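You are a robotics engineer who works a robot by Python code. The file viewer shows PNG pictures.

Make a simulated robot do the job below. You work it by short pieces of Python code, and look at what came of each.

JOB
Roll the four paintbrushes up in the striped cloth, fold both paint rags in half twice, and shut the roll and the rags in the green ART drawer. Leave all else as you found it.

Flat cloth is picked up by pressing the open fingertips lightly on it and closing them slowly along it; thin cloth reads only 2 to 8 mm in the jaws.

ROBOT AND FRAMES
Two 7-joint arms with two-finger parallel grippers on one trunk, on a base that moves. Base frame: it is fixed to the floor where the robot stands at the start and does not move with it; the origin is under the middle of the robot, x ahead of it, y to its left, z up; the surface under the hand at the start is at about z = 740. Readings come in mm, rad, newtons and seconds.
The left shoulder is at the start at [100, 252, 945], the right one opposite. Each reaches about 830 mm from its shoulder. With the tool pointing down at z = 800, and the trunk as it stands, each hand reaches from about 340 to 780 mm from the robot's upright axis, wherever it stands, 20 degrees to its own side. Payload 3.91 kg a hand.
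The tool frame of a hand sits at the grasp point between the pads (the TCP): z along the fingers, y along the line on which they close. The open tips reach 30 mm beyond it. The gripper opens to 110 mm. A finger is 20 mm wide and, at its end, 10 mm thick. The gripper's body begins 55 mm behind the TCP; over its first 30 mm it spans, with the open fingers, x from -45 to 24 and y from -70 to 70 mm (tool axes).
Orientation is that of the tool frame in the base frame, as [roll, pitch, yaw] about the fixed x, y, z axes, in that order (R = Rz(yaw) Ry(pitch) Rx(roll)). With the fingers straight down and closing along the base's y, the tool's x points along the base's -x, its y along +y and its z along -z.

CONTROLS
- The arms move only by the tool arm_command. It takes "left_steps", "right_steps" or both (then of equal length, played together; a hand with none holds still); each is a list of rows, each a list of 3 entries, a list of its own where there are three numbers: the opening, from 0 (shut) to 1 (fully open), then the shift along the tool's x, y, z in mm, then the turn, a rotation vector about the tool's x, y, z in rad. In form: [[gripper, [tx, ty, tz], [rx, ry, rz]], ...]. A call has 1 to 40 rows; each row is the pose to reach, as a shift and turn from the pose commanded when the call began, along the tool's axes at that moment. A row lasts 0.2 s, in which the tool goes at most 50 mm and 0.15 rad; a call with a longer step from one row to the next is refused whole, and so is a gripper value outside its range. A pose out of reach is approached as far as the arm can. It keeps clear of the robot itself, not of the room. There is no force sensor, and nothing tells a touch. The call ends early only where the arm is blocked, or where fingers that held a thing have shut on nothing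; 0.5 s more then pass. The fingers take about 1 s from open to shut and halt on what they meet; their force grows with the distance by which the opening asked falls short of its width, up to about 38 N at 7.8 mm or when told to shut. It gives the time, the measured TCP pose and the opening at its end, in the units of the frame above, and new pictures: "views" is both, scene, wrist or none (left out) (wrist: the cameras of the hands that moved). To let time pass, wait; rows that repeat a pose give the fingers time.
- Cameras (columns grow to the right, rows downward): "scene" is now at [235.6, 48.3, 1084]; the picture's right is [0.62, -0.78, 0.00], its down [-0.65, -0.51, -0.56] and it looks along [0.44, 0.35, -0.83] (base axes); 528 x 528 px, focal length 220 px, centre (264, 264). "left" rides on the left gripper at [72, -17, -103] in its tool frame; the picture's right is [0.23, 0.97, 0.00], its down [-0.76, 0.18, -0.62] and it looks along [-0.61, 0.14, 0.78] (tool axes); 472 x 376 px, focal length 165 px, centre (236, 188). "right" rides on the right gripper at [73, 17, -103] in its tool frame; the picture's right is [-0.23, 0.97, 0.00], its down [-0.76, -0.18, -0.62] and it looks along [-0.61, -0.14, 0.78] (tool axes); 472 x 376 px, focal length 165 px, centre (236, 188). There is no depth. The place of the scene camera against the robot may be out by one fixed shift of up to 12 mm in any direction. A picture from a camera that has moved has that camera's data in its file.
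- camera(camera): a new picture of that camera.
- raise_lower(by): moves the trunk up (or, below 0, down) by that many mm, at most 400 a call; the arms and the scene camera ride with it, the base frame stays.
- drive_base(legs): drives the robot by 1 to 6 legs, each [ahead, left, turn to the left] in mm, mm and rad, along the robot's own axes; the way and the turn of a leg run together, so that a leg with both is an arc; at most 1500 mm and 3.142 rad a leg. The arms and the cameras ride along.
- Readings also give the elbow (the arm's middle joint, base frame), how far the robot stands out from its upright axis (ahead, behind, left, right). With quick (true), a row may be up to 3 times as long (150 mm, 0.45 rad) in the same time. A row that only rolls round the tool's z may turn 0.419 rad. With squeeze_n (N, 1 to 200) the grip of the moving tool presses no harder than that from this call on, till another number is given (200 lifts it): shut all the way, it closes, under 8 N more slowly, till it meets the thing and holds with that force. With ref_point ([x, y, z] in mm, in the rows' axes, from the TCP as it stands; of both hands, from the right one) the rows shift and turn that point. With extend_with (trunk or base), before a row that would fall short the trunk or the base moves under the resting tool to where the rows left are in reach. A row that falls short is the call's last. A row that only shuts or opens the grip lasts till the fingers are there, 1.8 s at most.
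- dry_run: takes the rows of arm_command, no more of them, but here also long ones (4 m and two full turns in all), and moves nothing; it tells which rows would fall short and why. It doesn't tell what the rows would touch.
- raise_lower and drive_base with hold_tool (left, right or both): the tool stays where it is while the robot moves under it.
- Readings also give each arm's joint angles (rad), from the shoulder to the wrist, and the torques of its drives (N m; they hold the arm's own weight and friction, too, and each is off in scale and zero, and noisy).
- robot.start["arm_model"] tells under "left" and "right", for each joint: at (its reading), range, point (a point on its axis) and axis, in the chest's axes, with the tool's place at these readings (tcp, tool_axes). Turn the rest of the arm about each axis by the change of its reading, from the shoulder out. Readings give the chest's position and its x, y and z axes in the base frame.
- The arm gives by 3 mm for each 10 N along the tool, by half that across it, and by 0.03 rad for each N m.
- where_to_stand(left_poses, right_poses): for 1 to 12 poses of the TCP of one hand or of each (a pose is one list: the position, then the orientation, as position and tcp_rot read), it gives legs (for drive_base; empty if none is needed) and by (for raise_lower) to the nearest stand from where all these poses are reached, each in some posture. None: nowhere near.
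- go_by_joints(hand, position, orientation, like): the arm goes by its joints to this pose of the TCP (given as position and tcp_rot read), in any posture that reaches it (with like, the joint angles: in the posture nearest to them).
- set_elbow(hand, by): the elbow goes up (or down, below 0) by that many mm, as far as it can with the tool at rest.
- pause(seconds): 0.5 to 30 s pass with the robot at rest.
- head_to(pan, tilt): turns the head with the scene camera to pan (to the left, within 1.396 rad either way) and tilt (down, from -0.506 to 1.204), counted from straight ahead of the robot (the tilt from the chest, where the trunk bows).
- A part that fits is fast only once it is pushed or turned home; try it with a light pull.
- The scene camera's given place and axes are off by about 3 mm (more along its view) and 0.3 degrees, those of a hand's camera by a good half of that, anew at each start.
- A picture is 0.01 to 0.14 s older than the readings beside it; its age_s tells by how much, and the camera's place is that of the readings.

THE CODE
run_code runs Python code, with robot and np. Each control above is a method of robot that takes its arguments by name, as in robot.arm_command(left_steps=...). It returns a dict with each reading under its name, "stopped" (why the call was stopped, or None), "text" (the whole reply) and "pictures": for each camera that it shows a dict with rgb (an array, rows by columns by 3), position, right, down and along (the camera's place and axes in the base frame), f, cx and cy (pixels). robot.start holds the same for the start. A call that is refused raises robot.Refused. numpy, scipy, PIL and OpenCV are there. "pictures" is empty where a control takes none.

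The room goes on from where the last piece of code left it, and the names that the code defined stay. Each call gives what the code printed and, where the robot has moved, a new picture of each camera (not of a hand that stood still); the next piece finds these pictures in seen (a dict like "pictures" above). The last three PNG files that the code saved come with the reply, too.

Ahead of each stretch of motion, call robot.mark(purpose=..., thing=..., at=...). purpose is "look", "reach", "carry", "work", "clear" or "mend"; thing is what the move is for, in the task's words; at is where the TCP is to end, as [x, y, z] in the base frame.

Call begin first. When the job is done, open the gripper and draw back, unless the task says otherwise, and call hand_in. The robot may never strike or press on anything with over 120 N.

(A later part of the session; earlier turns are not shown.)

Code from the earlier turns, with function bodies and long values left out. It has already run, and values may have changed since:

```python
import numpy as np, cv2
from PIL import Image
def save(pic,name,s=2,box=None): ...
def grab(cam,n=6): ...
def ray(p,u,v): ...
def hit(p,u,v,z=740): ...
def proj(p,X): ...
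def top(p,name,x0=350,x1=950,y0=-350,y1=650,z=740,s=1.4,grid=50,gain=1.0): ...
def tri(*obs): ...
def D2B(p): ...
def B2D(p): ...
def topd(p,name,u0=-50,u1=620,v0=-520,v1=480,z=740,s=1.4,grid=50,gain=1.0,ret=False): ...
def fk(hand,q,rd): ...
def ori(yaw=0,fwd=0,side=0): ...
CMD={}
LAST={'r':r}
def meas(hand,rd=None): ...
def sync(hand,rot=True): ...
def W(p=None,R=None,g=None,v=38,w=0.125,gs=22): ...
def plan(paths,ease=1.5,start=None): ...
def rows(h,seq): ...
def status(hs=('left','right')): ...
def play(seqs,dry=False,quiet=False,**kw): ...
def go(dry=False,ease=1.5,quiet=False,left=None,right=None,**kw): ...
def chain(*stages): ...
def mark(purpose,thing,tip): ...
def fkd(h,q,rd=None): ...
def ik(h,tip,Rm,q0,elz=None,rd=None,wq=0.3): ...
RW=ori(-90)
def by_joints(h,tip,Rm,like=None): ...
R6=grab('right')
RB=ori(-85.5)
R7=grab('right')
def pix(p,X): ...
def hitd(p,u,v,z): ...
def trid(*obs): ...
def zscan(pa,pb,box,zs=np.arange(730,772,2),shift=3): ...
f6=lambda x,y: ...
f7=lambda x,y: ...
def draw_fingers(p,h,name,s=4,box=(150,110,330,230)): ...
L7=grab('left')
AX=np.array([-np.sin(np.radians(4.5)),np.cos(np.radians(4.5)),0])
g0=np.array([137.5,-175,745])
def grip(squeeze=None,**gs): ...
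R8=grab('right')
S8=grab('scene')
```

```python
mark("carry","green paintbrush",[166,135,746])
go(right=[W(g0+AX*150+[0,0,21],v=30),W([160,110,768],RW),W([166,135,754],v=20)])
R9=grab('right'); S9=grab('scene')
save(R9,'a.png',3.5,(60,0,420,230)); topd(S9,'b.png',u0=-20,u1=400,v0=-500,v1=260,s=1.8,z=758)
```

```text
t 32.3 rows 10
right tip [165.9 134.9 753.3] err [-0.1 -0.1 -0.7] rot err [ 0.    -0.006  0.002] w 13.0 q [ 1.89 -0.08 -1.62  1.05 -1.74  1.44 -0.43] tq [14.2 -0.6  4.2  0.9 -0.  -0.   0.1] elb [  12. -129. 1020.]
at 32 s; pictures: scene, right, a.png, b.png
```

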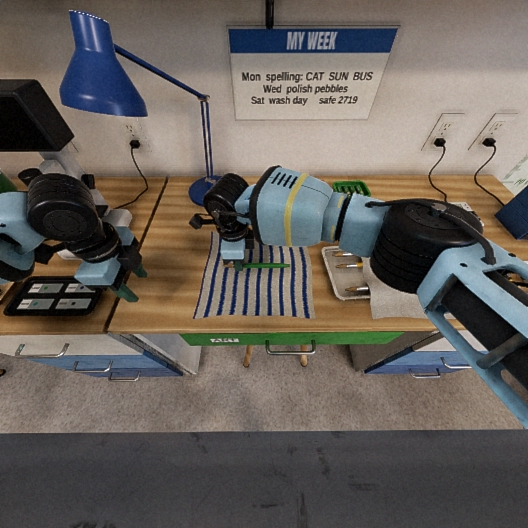

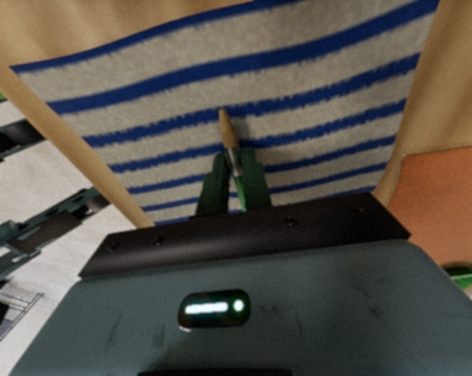

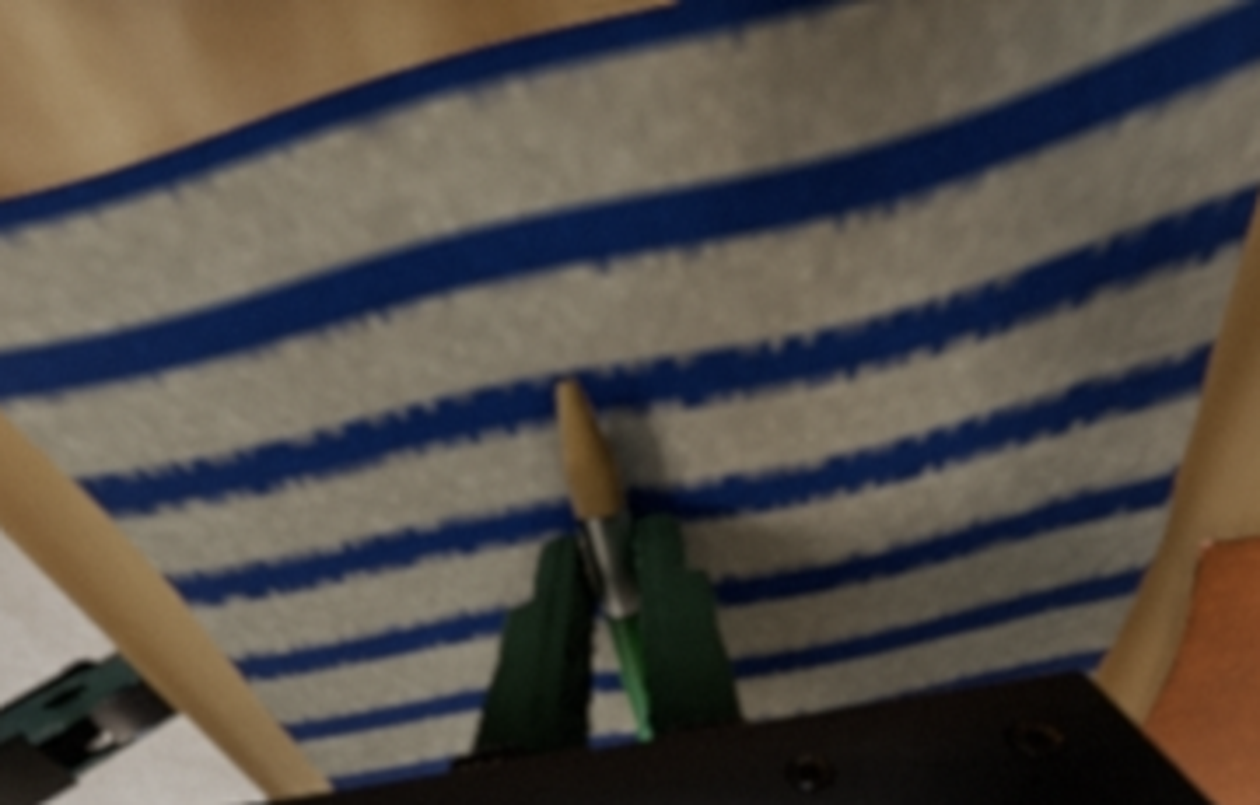

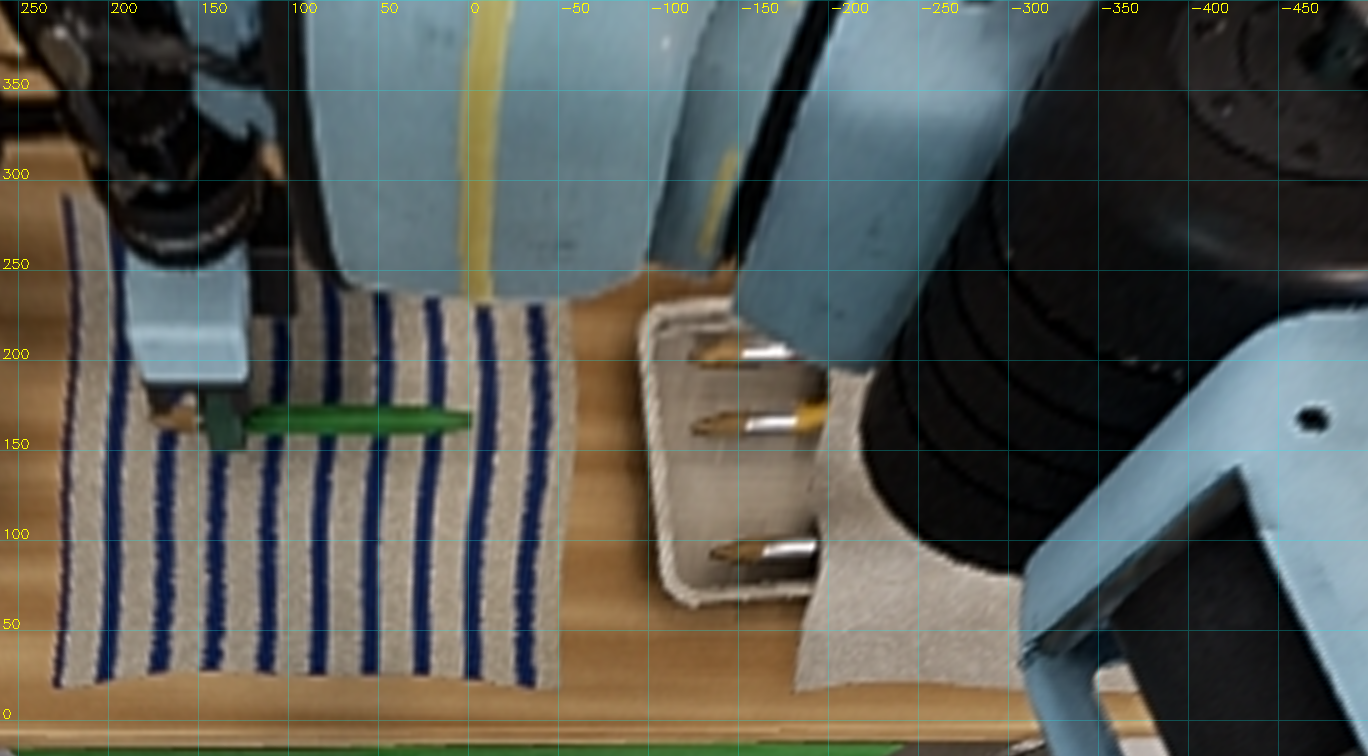

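```python
mark("carry","green paintbrush",[166,132,745])
go(right=[W([166,132,745],v=8)])
mark("clear","green paintbrush",[166,132,775])
grip(right=21)
mark("reach","yellow paintbrush",[173,-171,745])
go(right=[W([166,130,768],v=20),W([168,60,795],g=30),W([173,-150,795],RB,32),W([173.5,-171,772],v=25)])
R10=grab('right'); S10=grab('scene')
topd(R10,'a.png',u0=50,u1=270,v0=-230,v1=-70,z=751,s=4,grid=10); topd(S10,'b.png',u0=-20,u1=400,v0=-500,v1=260,s=1.8,z=750)
```

```text
t 33.4 rows 3
right tip [166.2 131.4 744.9] err [ 0.2 -0.6 -0.1] rot err [ 0.    -0.006  0.002] w 13.0 q [ 1.88 -0.07 -1.63  1.05 -1.75  1.42 -0.43] tq [14.1 -1.8  4.1  1.1  0.  -0.1 -0. ] elb [  11. -131. 1015.]
t 33.9 rows 1
right tip [166.2 131.5 744.8] err [ 0.2 -0.5 -0.2] rot err [ 0.    -0.006  0.002] w 21.1 q [ 1.88 -0.07 -1.63  1.05 -1.75  1.42 -0.43] tq [14.1 -1.8  3.8  1.   0.1 -0.1  0.1] elb [  11. -131. 1015.]
t 36.7 rows 12
right tip [ 173.6 -171.6  772.4] err [ 0.1 -0.6  0.4] rot err [ 0.    -0.001  0.002] w 32.7 q [ 1.92  0.73 -1.6   1.58 -1.71  1.42 -0.79] tq [13.2  0.5  4.6  0.5  0.   0.   0.1] elb [ -46. -382. 1041.]
at 37 s; pictures: scene, right, a.png, b.png
```

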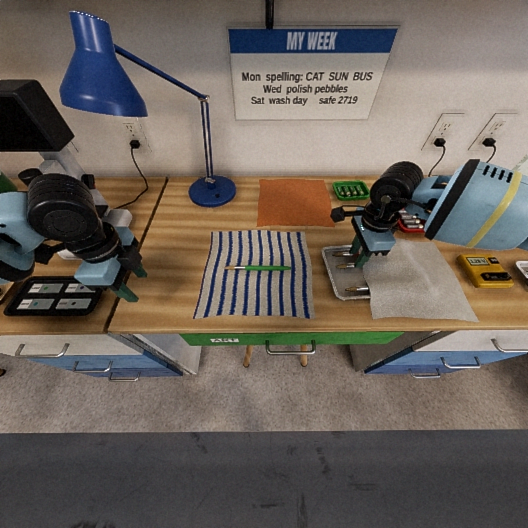

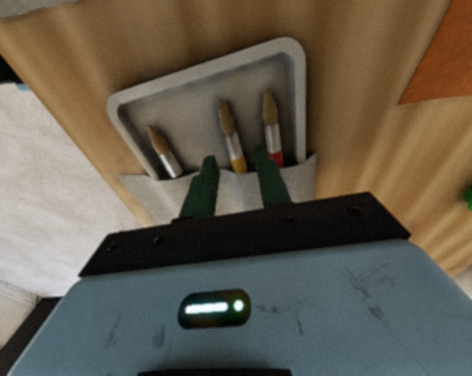

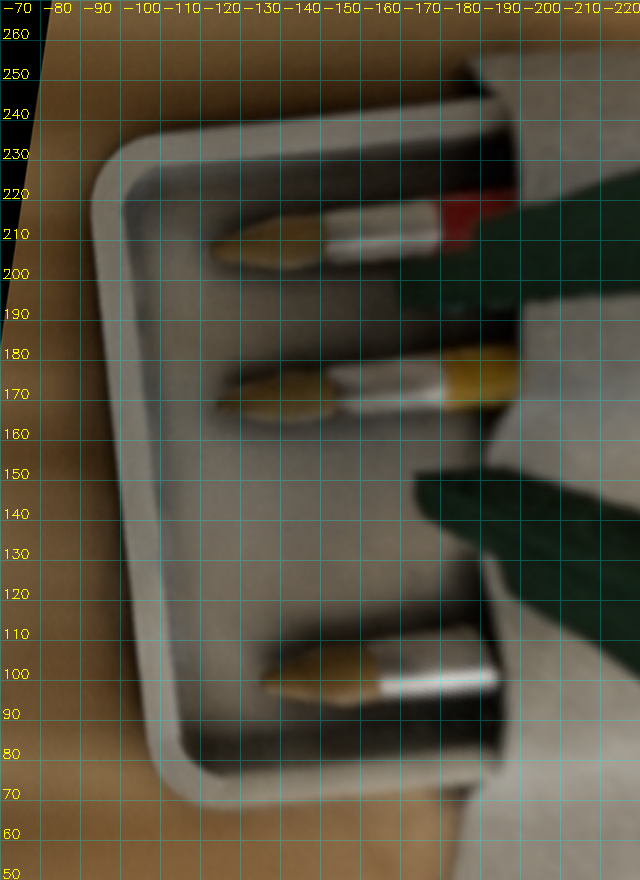

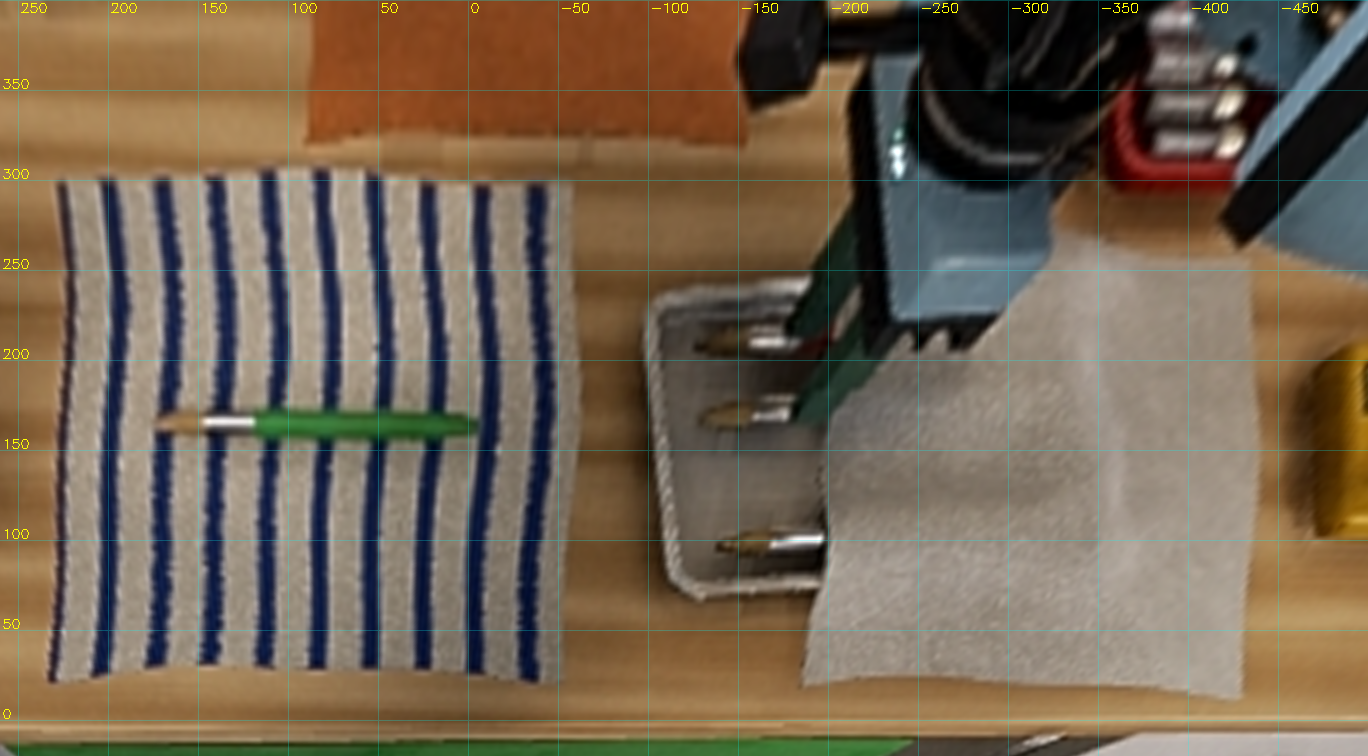

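```python
def brush_out(g0,name,u,v=132):
    g0=np.array(g0,float)
    mark("carry",name,[u,v,745])
    go(right=[W(g0+AX*10+[0,0,14],v=12),W(g0+AX*60+[0,0,17],v=22),W(g0+AX*145+[0,0,22],v=30),W([u-1,v-14,768],RW),W([u,v,758],v=18),W([u,v,745],v=8)])
g0=np.array([174,-170,745.])
mark("reach","yellow paintbrush",g0)
go(right=[W(g0,v=14)])
r=grip(squeeze=25,right=0)
assert 10<r['right_gripper_width']<18
brush_out(g0,"yellow paintbrush",139)
R11=grab('right'); save(R11,'a.png',3.5,(60,0,420,230))
```

```text
t 37.9 rows 4
right tip [ 173.8 -171.   745.1] err [-0.2 -1.   0.1] rot err [ 0.    -0.001  0.002] w 32.7 q [ 1.88  0.71 -1.61  1.55 -1.74  1.38 -0.8 ] tq [12.8  0.7  4.   0.6  0.1 -0.2 -0.1] elb [ -46. -378. 1028.]
t 39.1 rows 1
right tip [ 173.9 -170.8  744.9] err [-0.1 -0.8 -0.1] rot err [ 0.    -0.001  0.003] w 13.0 q [ 1.88  0.71 -1.61  1.55 -1.74  1.38 -0.8 ] tq [13.4  1.9  5.2  0.7  0.2  0.   0. ] elb [ -46. -378. 1028.]
t 42.4 rows 15
right tip [139.5 132.1 744.9] err [ 0.5  0.1 -0.1] rot err [-0.003  0.002  0.004] w 13.0 q [ 1.87 -0.03 -1.64  1.19 -1.76  1.44 -0.34] tq [14.  -1.6  3.8  1.4  0.1  0.   0. ] elb [  13. -145. 1013.]
at 42 s; pictures: scene, right, a.png
```

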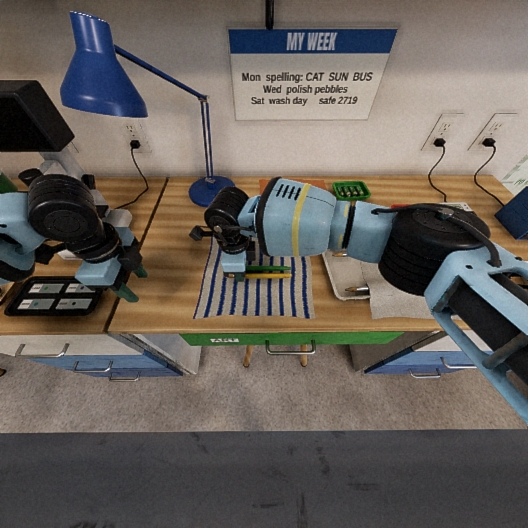

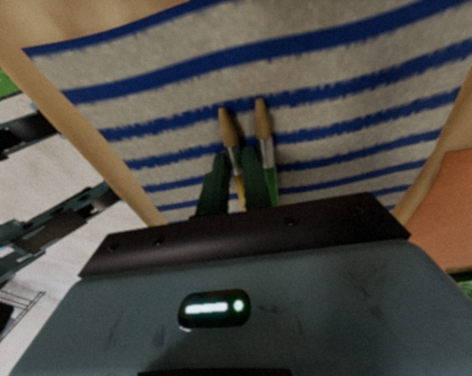

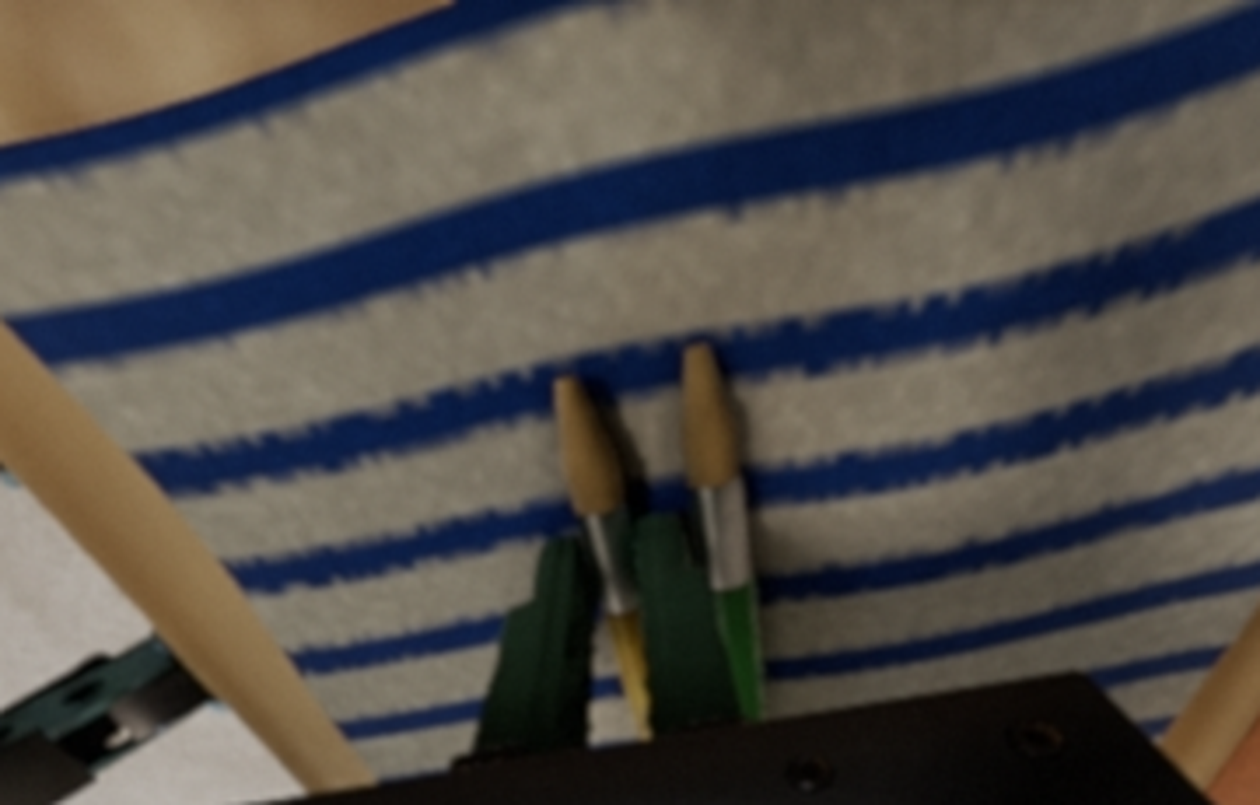

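```python
mark("clear","yellow paintbrush",[139,132,770])
grip(right=18)
mark("reach","red paintbrush",[210,-166,745])
go(right=[W([139,130,768],v=20),W([155,60,795],g=22),W([208,-145,795],RB,22),W([210,-166,768],v=25)])
R12=grab('right'); S12=grab('scene')
topd(R12,'a.png',u0=50,u1=270,v0=-230,v1=-70,z=751,s=4,grid=10); topd(S12,'b.png',u0=-20,u1=400,v0=-500,v1=260,s=1.8,z=750)
```

```text
t 43.0 rows 1
right tip [139.3 132.2 744.9] err [ 0.3  0.2 -0.1] rot err [-0.003  0.002  0.004] w 18.1 q [ 1.87 -0.03 -1.64  1.19 -1.76  1.44 -0.34] tq [13.6 -1.5  4.2  0.9  0.2  0.   0. ] elb [  13. -145. 1013.]
t 45.9 rows 12
right tip [ 209.6 -166.9  768.2] err [-0.4 -0.9  0.2] rot err [0.004 0.001 0.002] w 21.1 q [ 1.92  0.63 -1.6   1.39 -1.69  1.41 -0.88] tq [14.5  0.6  4.7  0.7  0.1  0.  -0. ] elb [ -29. -356. 1039.]
at 46 s; pictures: scene, right, a.png, b.png
```

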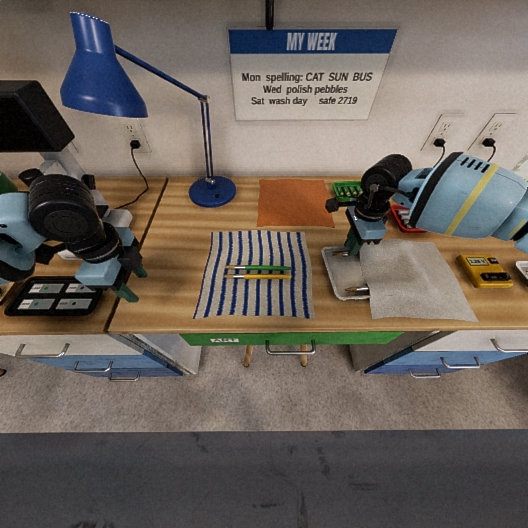

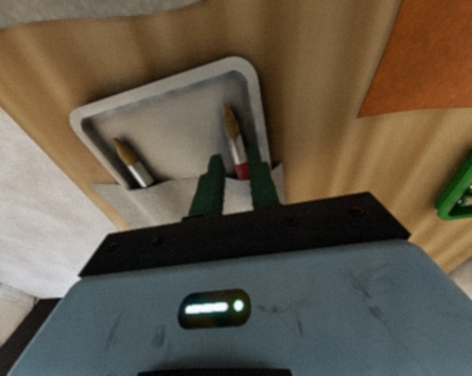

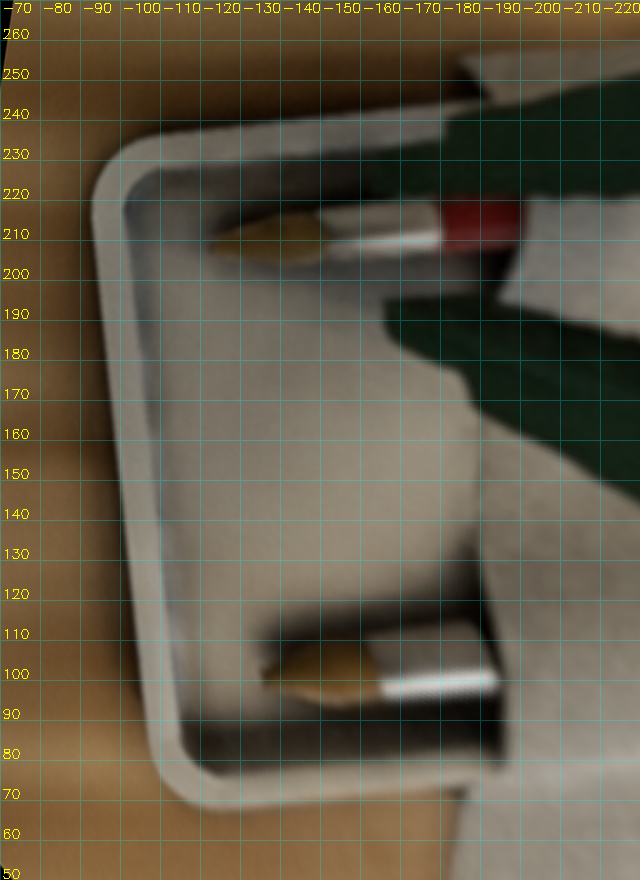

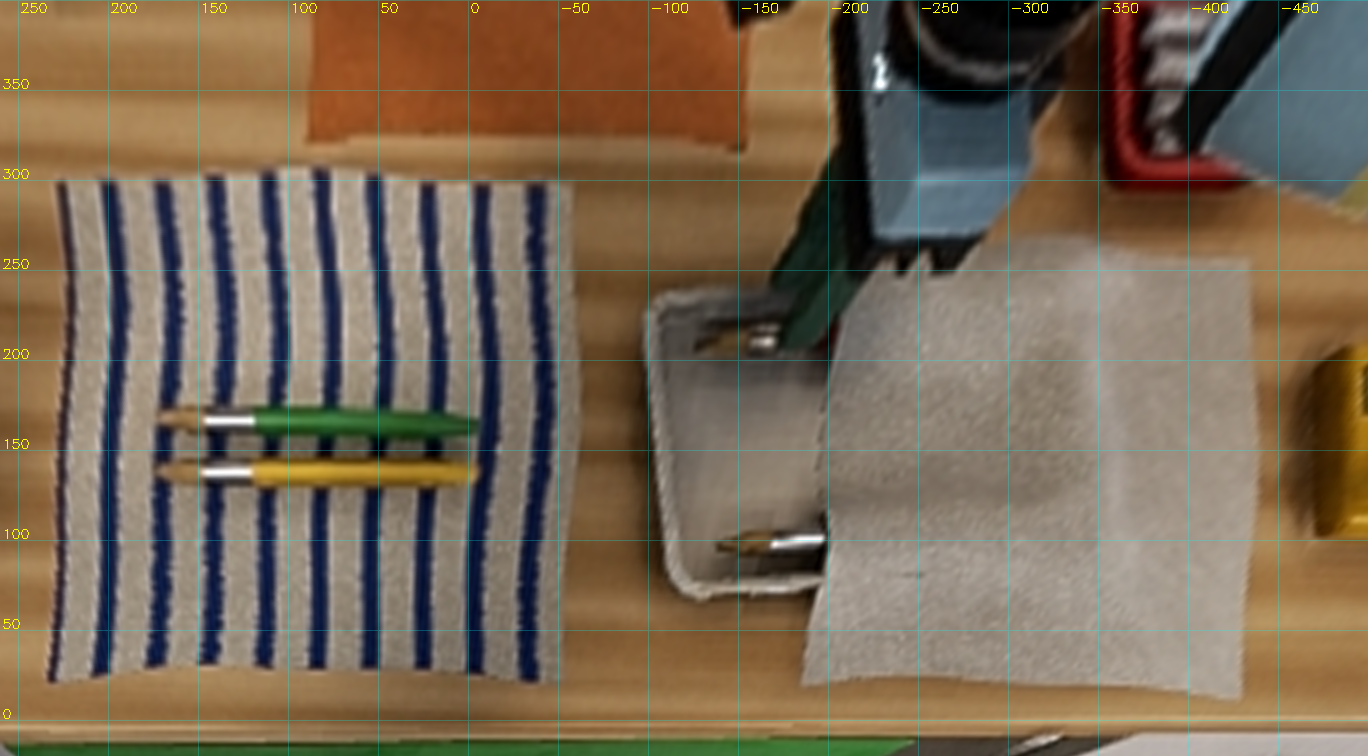

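```python
g0=np.array([211.3,-166,745.5])
mark("reach","red paintbrush",g0)
go(right=[W(g0,v=10)])
r=grip(squeeze=25,right=0)
assert 10<r['right_gripper_width']<18
brush_out(g0,"red paintbrush",112)
mark("clear","red paintbrush",[112,132,770])
grip(right=18)
mark("reach","fourth paintbrush",[104,-176,745])
go(right=[W([112,130,768],v=20),W([110,60,795],g=22),W([104,-155,795],RB,22),W([104,-175,768],v=25)])
R13=grab('right'); S13=grab('scene')
topd(R13,'a.png',u0=50,u1=270,v0=-230,v1=-70,z=751,s=4,grid=10); topd(S13,'b.png',u0=-20,u1=400,v0=-500,v1=260,s=1.8,z=750)
```

```text
t 47.1 rows 4
right tip [ 211.6 -166.8  745.9] err [ 0.3 -0.8  0.4] rot err [0.004 0.001 0.002] w 21.0 q [ 1.89  0.61 -1.6   1.35 -1.71  1.38 -0.9 ] tq [14.2  0.7  4.5  0.4  0.1 -0.   0. ] elb [ -28. -351. 1028.]
t 48.3 rows 1
right tip [ 211.6 -166.7  745.8] err [ 0.3 -0.7  0.3] rot err [0.004 0.001 0.002] w 13.0 q [ 1.89  0.61 -1.6   1.35 -1.71  1.38 -0.9 ] tq [14.1  1.1  4.8  0.7  0.   0.   0.1] elb [ -28. -351. 1028.]
t 51.6 rows 15
right tip [112.5 132.1 745.6] err [0.5 0.1 0.6] rot err [ 0.002 -0.001 -0.   ] w 13.0 q [ 1.85  0.01 -1.62  1.32 -1.8   1.46 -0.24] tq [13.  -1.3  4.5  1.6  0.1 -0.2  0.1] elb [  12. -157. 1007.]
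t 52.2 rows 1
right tip [112.5 131.6 745.2] err [ 0.5 -0.4  0.2] rot err [ 0.002 -0.001 -0.   ] w 18.1 q [ 1.85  0.01 -1.62  1.32 -1.8   1.46 -0.24] tq [14.3 -1.6  5.   1.3  0.1 -0.1  0. ] elb [  12. -158. 1007.]
t 55.1 rows 12
right tip [ 104.3 -175.4  767.8] err [ 0.3 -0.4 -0.2] rot err [ 0.004 -0.001  0.002] w 21.1 q [ 1.9   0.87 -1.62  1.88 -1.76  1.41 -0.63] tq [11.2  1.2  5.6  1.6  0.1  0.  -0.1] elb [ -79. -419. 1041.]
at 55 s; pictures: scene, right, a.png, b.png
```

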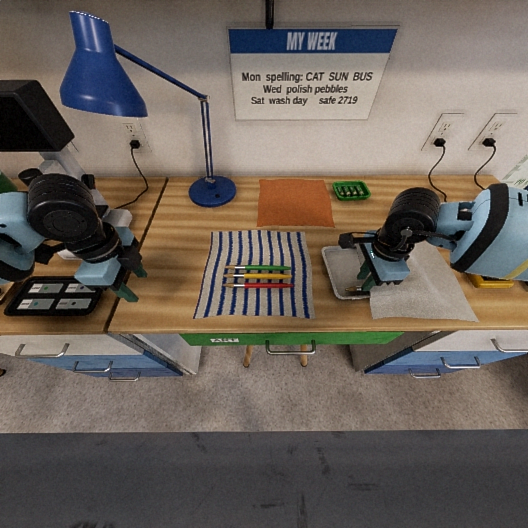

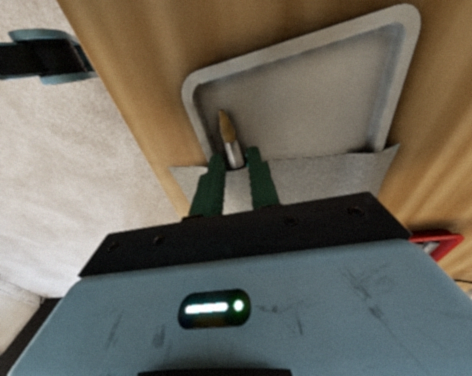

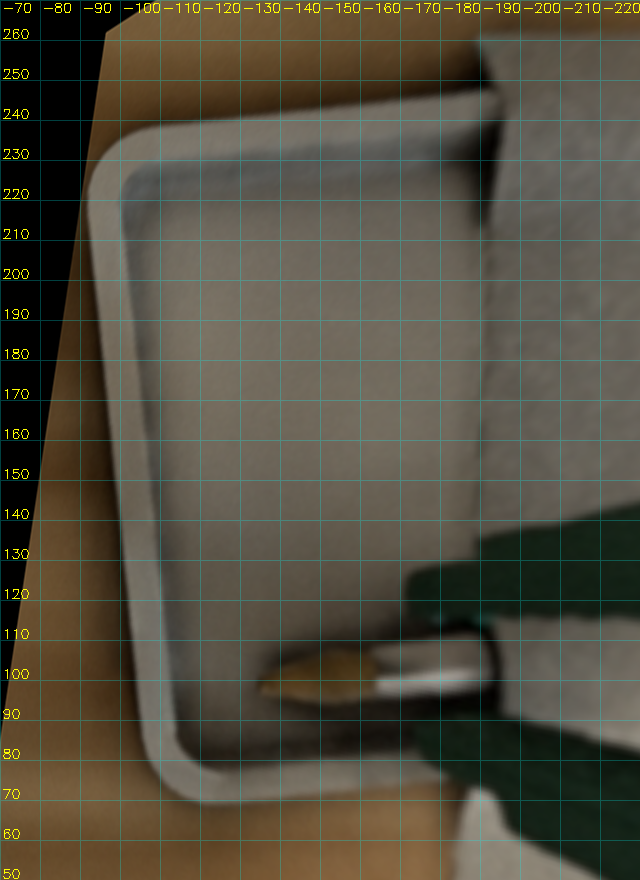

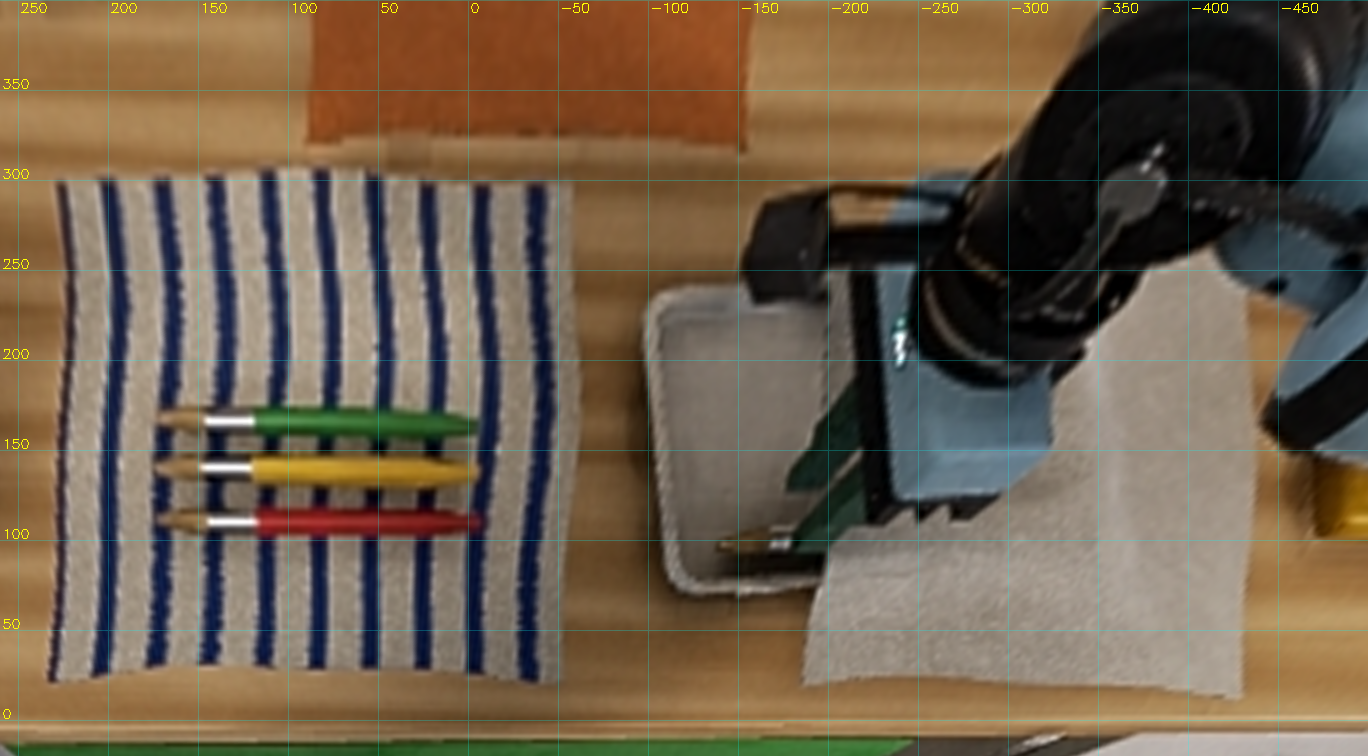

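```python
g0=np.array([103.3,-173,745.5])
mark("reach","fourth paintbrush",g0)
go(right=[W(g0,v=10)])
r=grip(squeeze=25,right=0)
assert 10<r['right_gripper_width']<18
brush_out(g0,"fourth paintbrush",86,v=136)
mark("clear","fourth paintbrush",[86,136,770])
grip(right=18)
mark("reach","four paintbrushes",[126,78,745])
go(right=[W([86,135,766],v=20),W([110,100,776],g=70),W([125,78,768],g=108)])
R14=grab('right'); S14=grab('scene')
topd(R14,'a.png',u0=10,u1=230,v0=0,v1=250,z=751,s=4,grid=10); topd(S14,'b.png',u0=-20,u1=400,v0=-500,v1=260,s=1.8,z=750)
```

```text
t 56.2 rows 4
right tip [ 103.4 -173.2  745.9] err [ 0.1 -0.2  0.4] rot err [ 0.004 -0.001  0.002] w 21.1 q [ 1.86  0.86 -1.63  1.86 -1.8   1.38 -0.62] tq [11.3  1.5  4.7  1.   0.  -0.   0.1] elb [ -77. -416. 1030.]
t 57.4 rows 1
right tip [ 103.4 -173.2  745.9] err [ 0.1 -0.2  0.4] rot err [ 0.004 -0.001  0.002] w 13.0 q [ 1.86  0.86 -1.63  1.86 -1.8   1.38 -0.62] tq [11.2  1.3  4.9  1.8  0.2 -0.  -0. ] elb [ -77. -416. 1030.]
t 60.7 rows 15
right tip [ 86.4 136.2 745.3] err [0.4 0.2 0.3] rot err [ 0.003 -0.004  0.002] w 13.0 q [ 1.84  0.02 -1.63  1.43 -1.82  1.46 -0.15] tq [12.5 -1.   3.9  1.4  0.1 -0.1 -0. ] elb [  12. -162. 1004.]
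t 61.3 rows 1
right tip [ 86.3 136.  745.2] err [0.3 0.  0.2] rot err [ 0.003 -0.004  0.002] w 18.1 q [ 1.84  0.02 -1.63  1.43 -1.82  1.46 -0.15] tq [13.3 -1.   4.8  1.6  0.2  0.   0. ] elb [  12. -162. 1004.]
t 63.2 rows 7
right tip [125.2  77.3 767.6] err [ 0.2 -0.7 -0.4] rot err [-0.     0.002  0.002] w 108.1 q [ 1.88  0.16 -1.6   1.45 -1.78  1.49 -0.27] tq [13.4 -0.5  4.   1.8  0.  -0.1 -0. ] elb [  15. -208. 1019.]
at 63 s; pictures: scene, right, a.png, b.png
```

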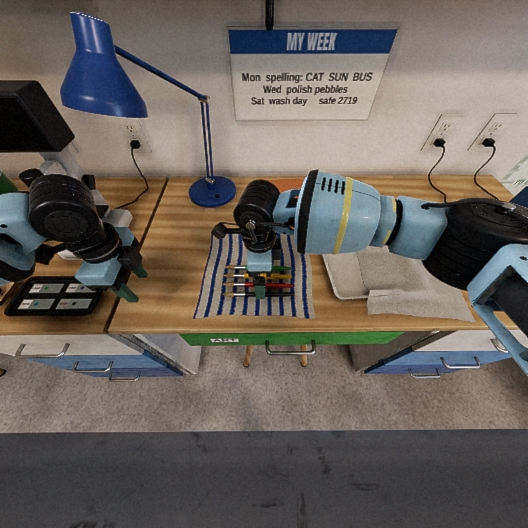

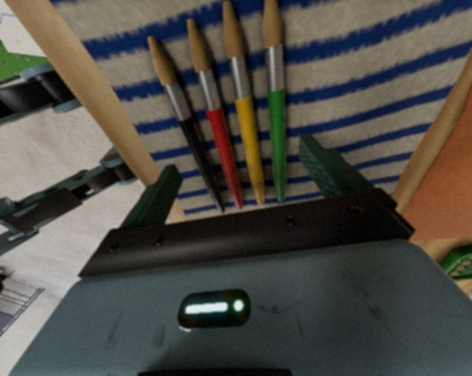

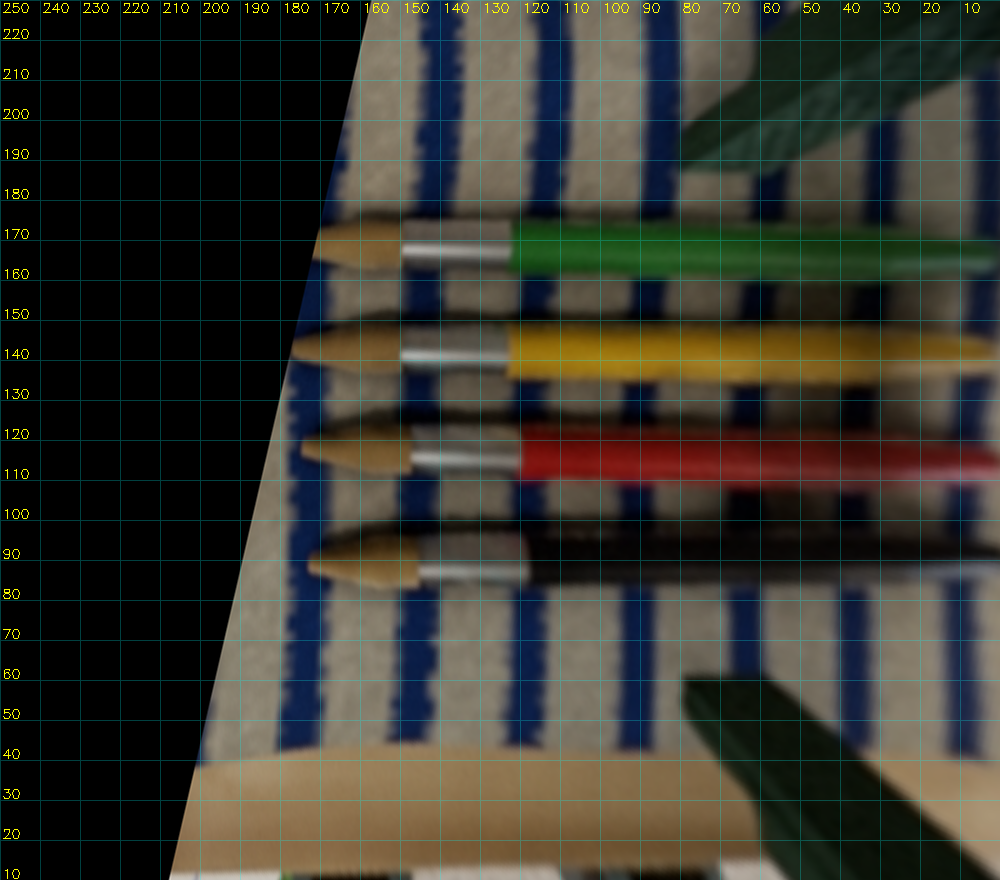

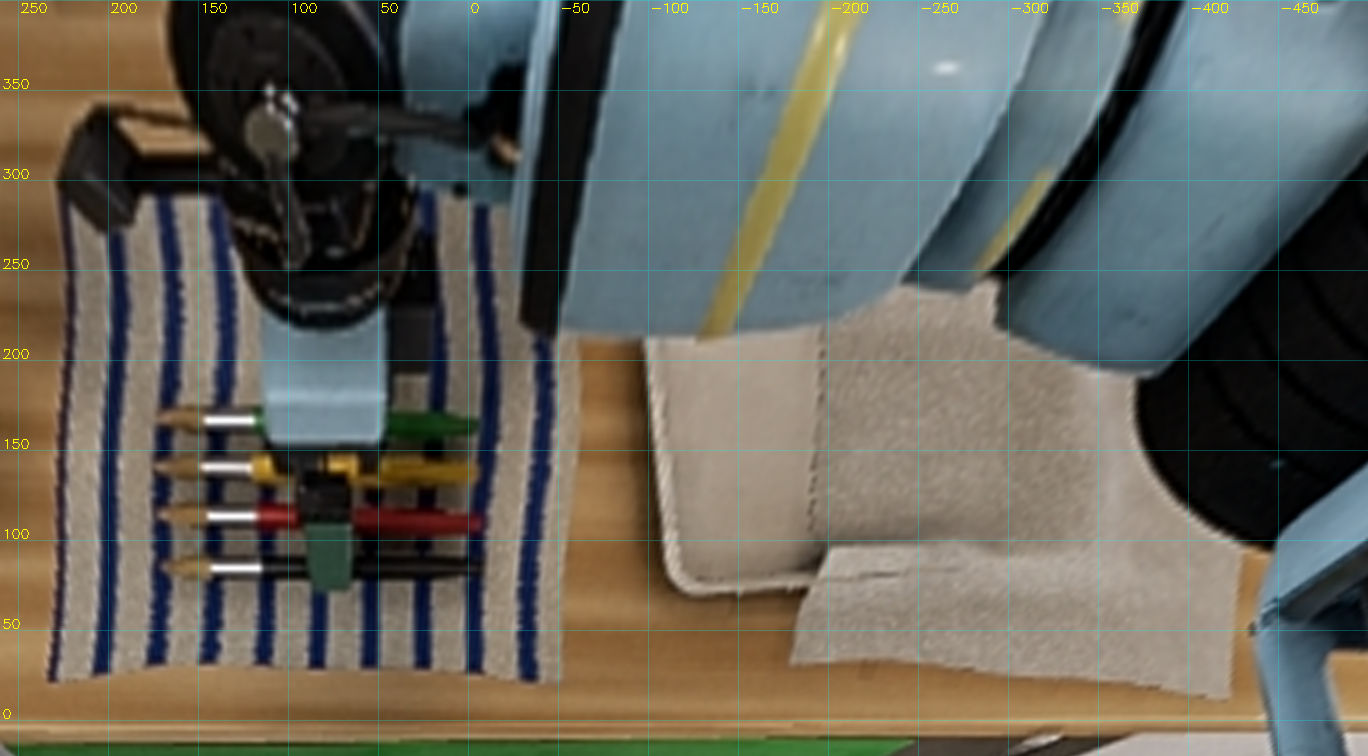

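```python
mark("work","four paintbrushes",[144,80,745])
go(right=[W([128,80,756],v=12),W([128,80,745],v=10)],quiet=True)
go(right=[W([144,80,745],g=58,gs=9)],squeeze_n=8)
R15=grab('right'); topd(R15,'a.png',u0=10,u1=230,v0=0,v1=250,z=749,s=4,grid=10)
```

```text
t 67.8 rows 8
right tip [144.5  79.8 745.1] err [ 0.5 -0.2  0.1] rot err [-0.002 -0.002  0.002] w 60.4 q [ 1.86  0.13 -1.61  1.33 -1.79  1.45 -0.35] tq [14.5 -1.5  4.6  0.7  0.2 -0.  -0. ] elb [  13. -196. 1009.]
at 68 s; pictures: scene, right, a.png
```

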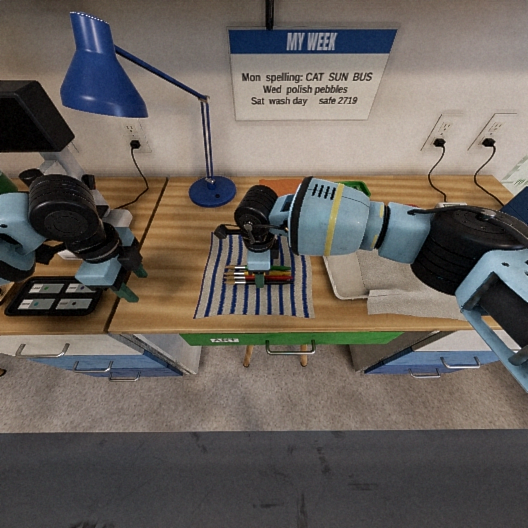

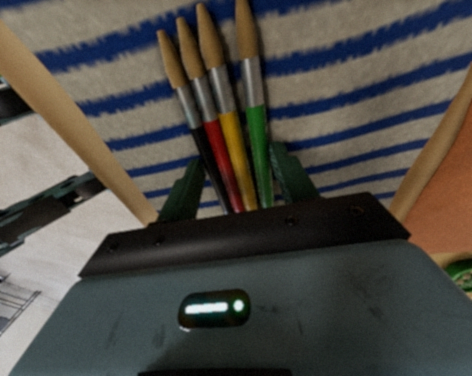

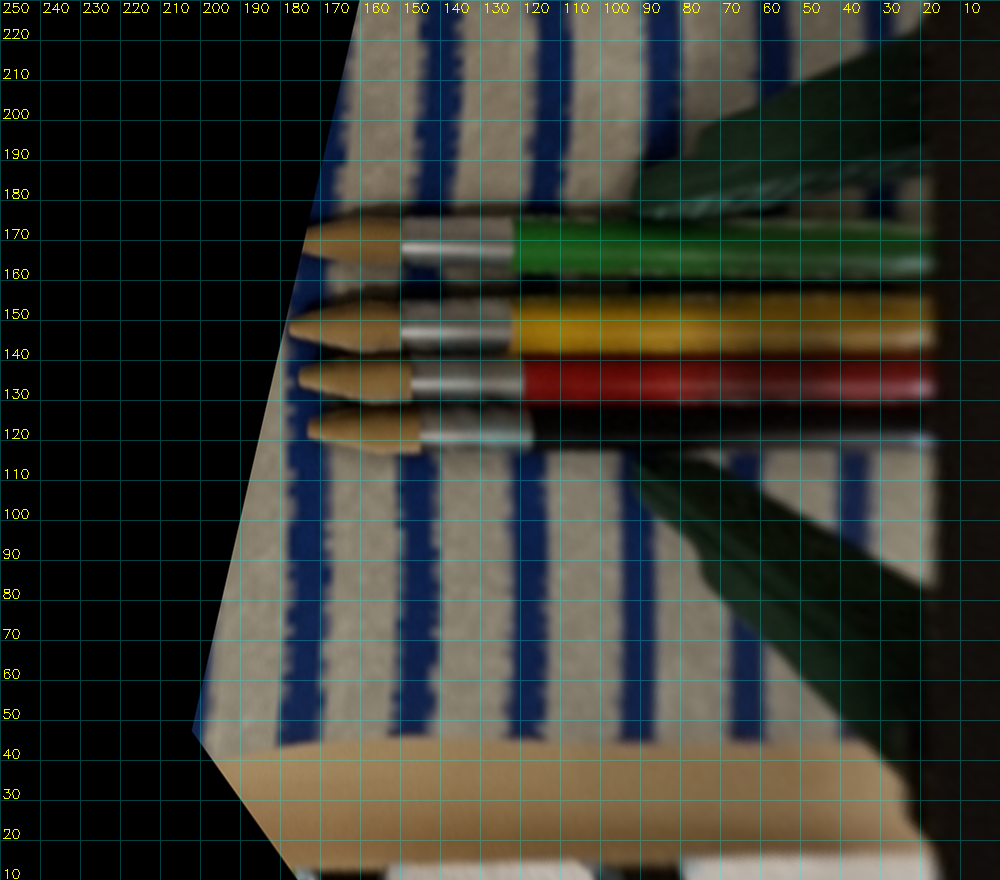

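```python
mark("work","four paintbrushes",[143.5,80,745])
go(right=[W([143.5,80,745],g=52,gs=5)],ease=0.5)
grip(right=60)
mark("reach","striped cloth",[54,-5,742])
go(right=[W([143.5,78,770],v=20),W([80,15,782],g=34),W([54,-5,762],g=26,v=25)],
   left=[W([68,330,820]),W([60,215,790],g=34),W([58,178,762],g=26,v=25)],squeeze_n=25)
R16=grab('right'); L16=grab('left'); S16=grab('scene')
topd(R16,'a.png',u0=-10,u1=200,v0=-70,v1=130,z=742,s=4,grid=10); topd(L16,'b.png',u0=-10,u1=200,v0=110,v1=280,z=742,s=4,grid=10,gain=1.6)
```

```text
t 68.6 rows 2
right tip [143.6  79.8 745.5] err [ 0.1 -0.2  0.5] rot err [-0.002 -0.004  0.002] w 53.1 q [ 1.86  0.13 -1.61  1.34 -1.79  1.45 -0.34] tq [14.1 -0.4  4.4  1.1  0.1  0.   0. ] elb [  13. -196. 1009.]
t 69.4 rows 1
right tip [143.6  79.7 745.5] err [ 0.1 -0.3  0.5] rot err [-0.002 -0.002  0.002] w 60.0 q [ 1.86  0.13 -1.61  1.34 -1.79  1.45 -0.34] tq [13.4 -0.6  4.7  1.   0.1 -0.1  0. ] elb [  13. -196. 1009.]
t 71.5 rows 8
left tip [ 58.2 177.3 761.5] err [ 0.2 -0.7 -0.5] rot err [ 0.003 -0.002  0.002] w 27.8 q [ 1.73  0.56 -1.47  1.95  1.24 -1.59 -0.2 ] tq [16.2  0.5  7.7  1.7  0.  -0.1  0. ] elb [-31. 472. 985.]
right tip [ 54.2  -5.8 761.8] err [ 0.2 -0.8 -0.2] rot err [ 0.004 -0.006  0.002] w 25.9 q [ 1.85  0.47 -1.62  1.91 -1.84  1.49 -0.11] tq [12.6 -0.7  4.7  2.   0.2  0.1  0. ] elb [ -10. -307. 1013.]
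at 71 s; pictures: scene, right, left, a.png, b.png
```

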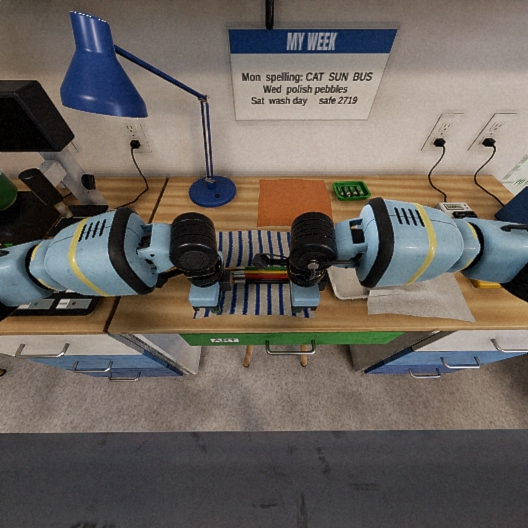

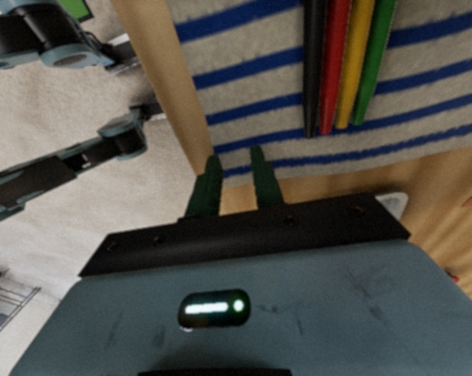

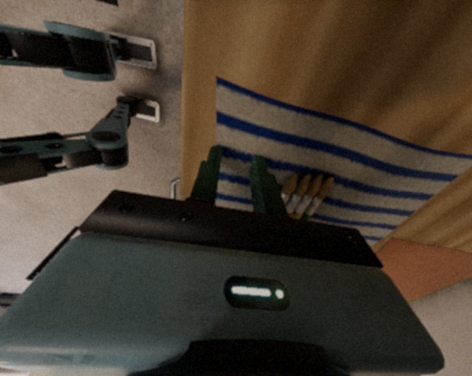

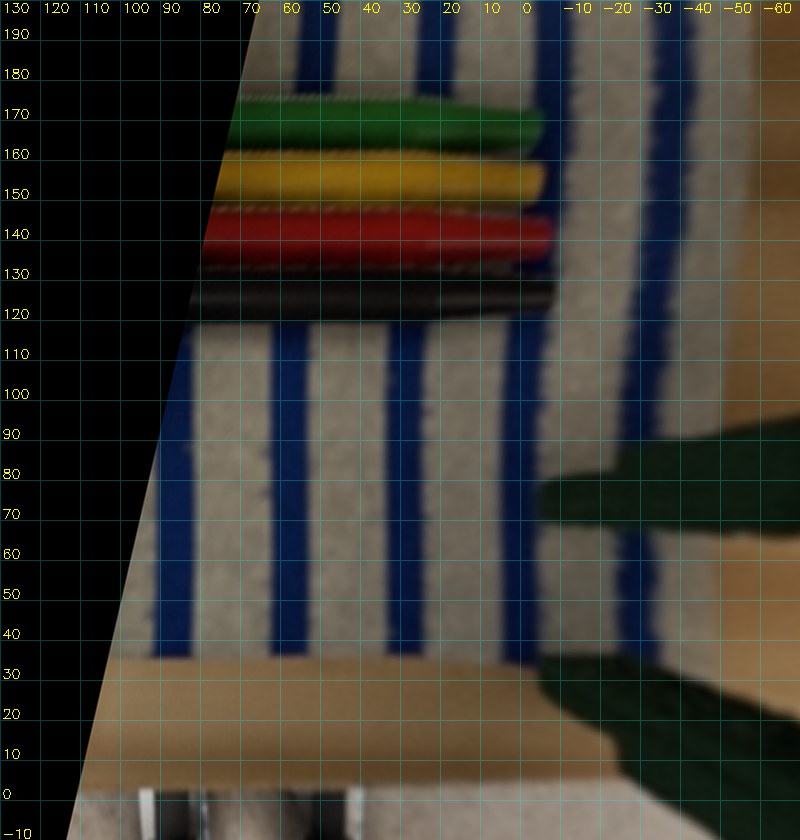

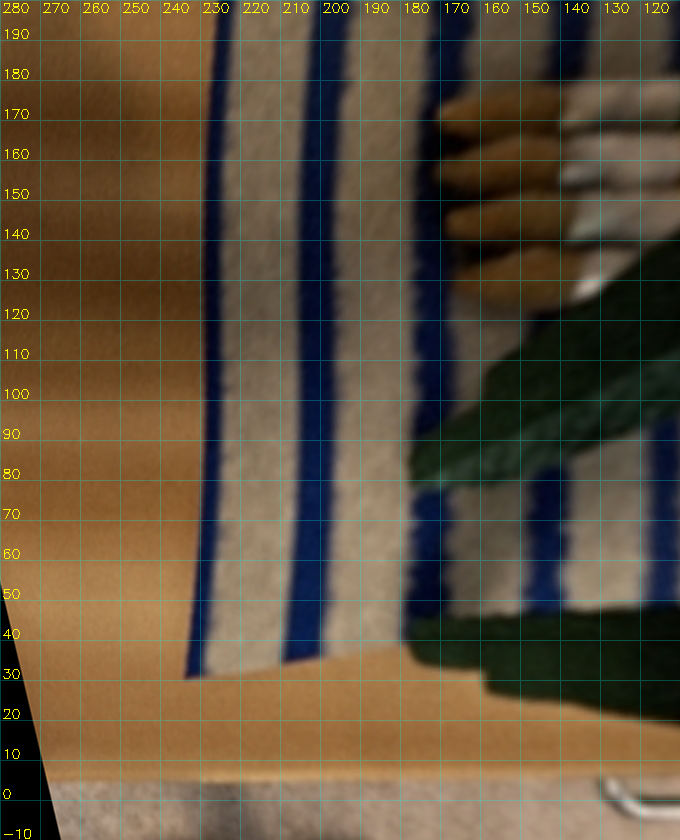

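```python
mark("reach","striped cloth",[54,-5,741])
go(right=[W([54,-5,741],v=9)],left=[W([59,178,741],v=9)])
```

```text
t 72.9 rows 4
left tip [ 59.1 178.3 742.5] err [0.1 0.3 1.5] rot err [ 0.001 -0.002 -0.   ] w 24.9 q [ 1.7   0.56 -1.49  1.92  1.2  -1.56 -0.22] tq [14.9 -0.1  6.4  1.1 -0.1 -0.   0. ] elb [-34. 472. 976.]
right tip [ 53.7  -5.4 740.7] err [-0.3 -0.4 -0.3] rot err [ 0.004 -0.006  0.002] w 25.9 q [ 1.82  0.46 -1.64  1.89 -1.88  1.46 -0.12] tq [11.6  0.   4.5  2.2  0.1  0.   0. ] elb [ -12. -305. 1002.]
at 73 s; pictures: scene, right, left
```

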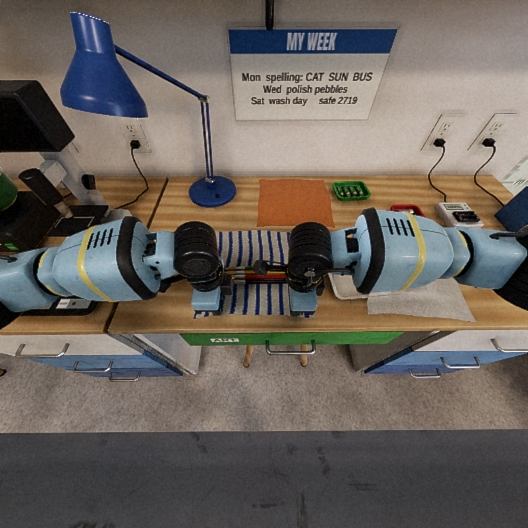

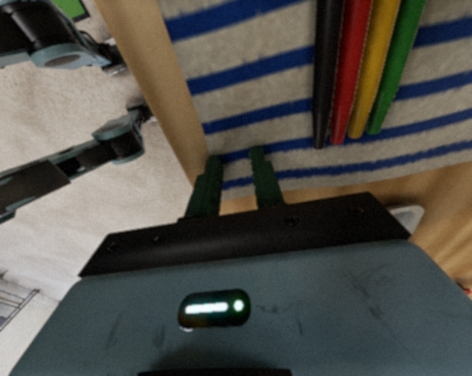

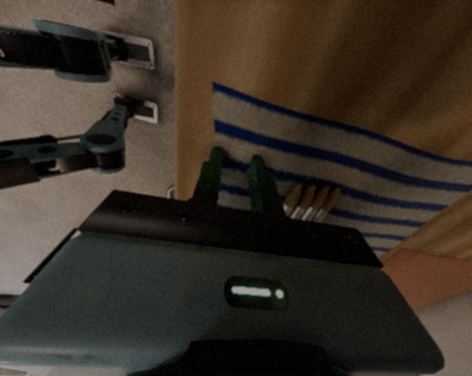

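```python
go(right=[W([54,-5,738.5],v=9)],ease=0.5)
R17=grab('right'); L17=grab('left')
save(R17,'a.png',5,(140,80,340,220)); L17['rgb']*=1.7; L17['rgb']=np.clip(L17['rgb'],0,255); save(L17,'b.png',5,(140,80,340,220))
```

```text
t 73.3 rows 1
right tip [ 53.7  -5.3 739.9] err [-0.3 -0.3  1.4] rot err [ 0.004 -0.006  0.002] w 25.9 q [ 1.82  0.46 -1.64  1.89 -1.88  1.46 -0.12] tq [11.3 -0.2  4.2  1.4  0.1  0.1  0. ] elb [ -12. -305. 1001.]
at 73 s; pictures: scene, a.png, b.png
```

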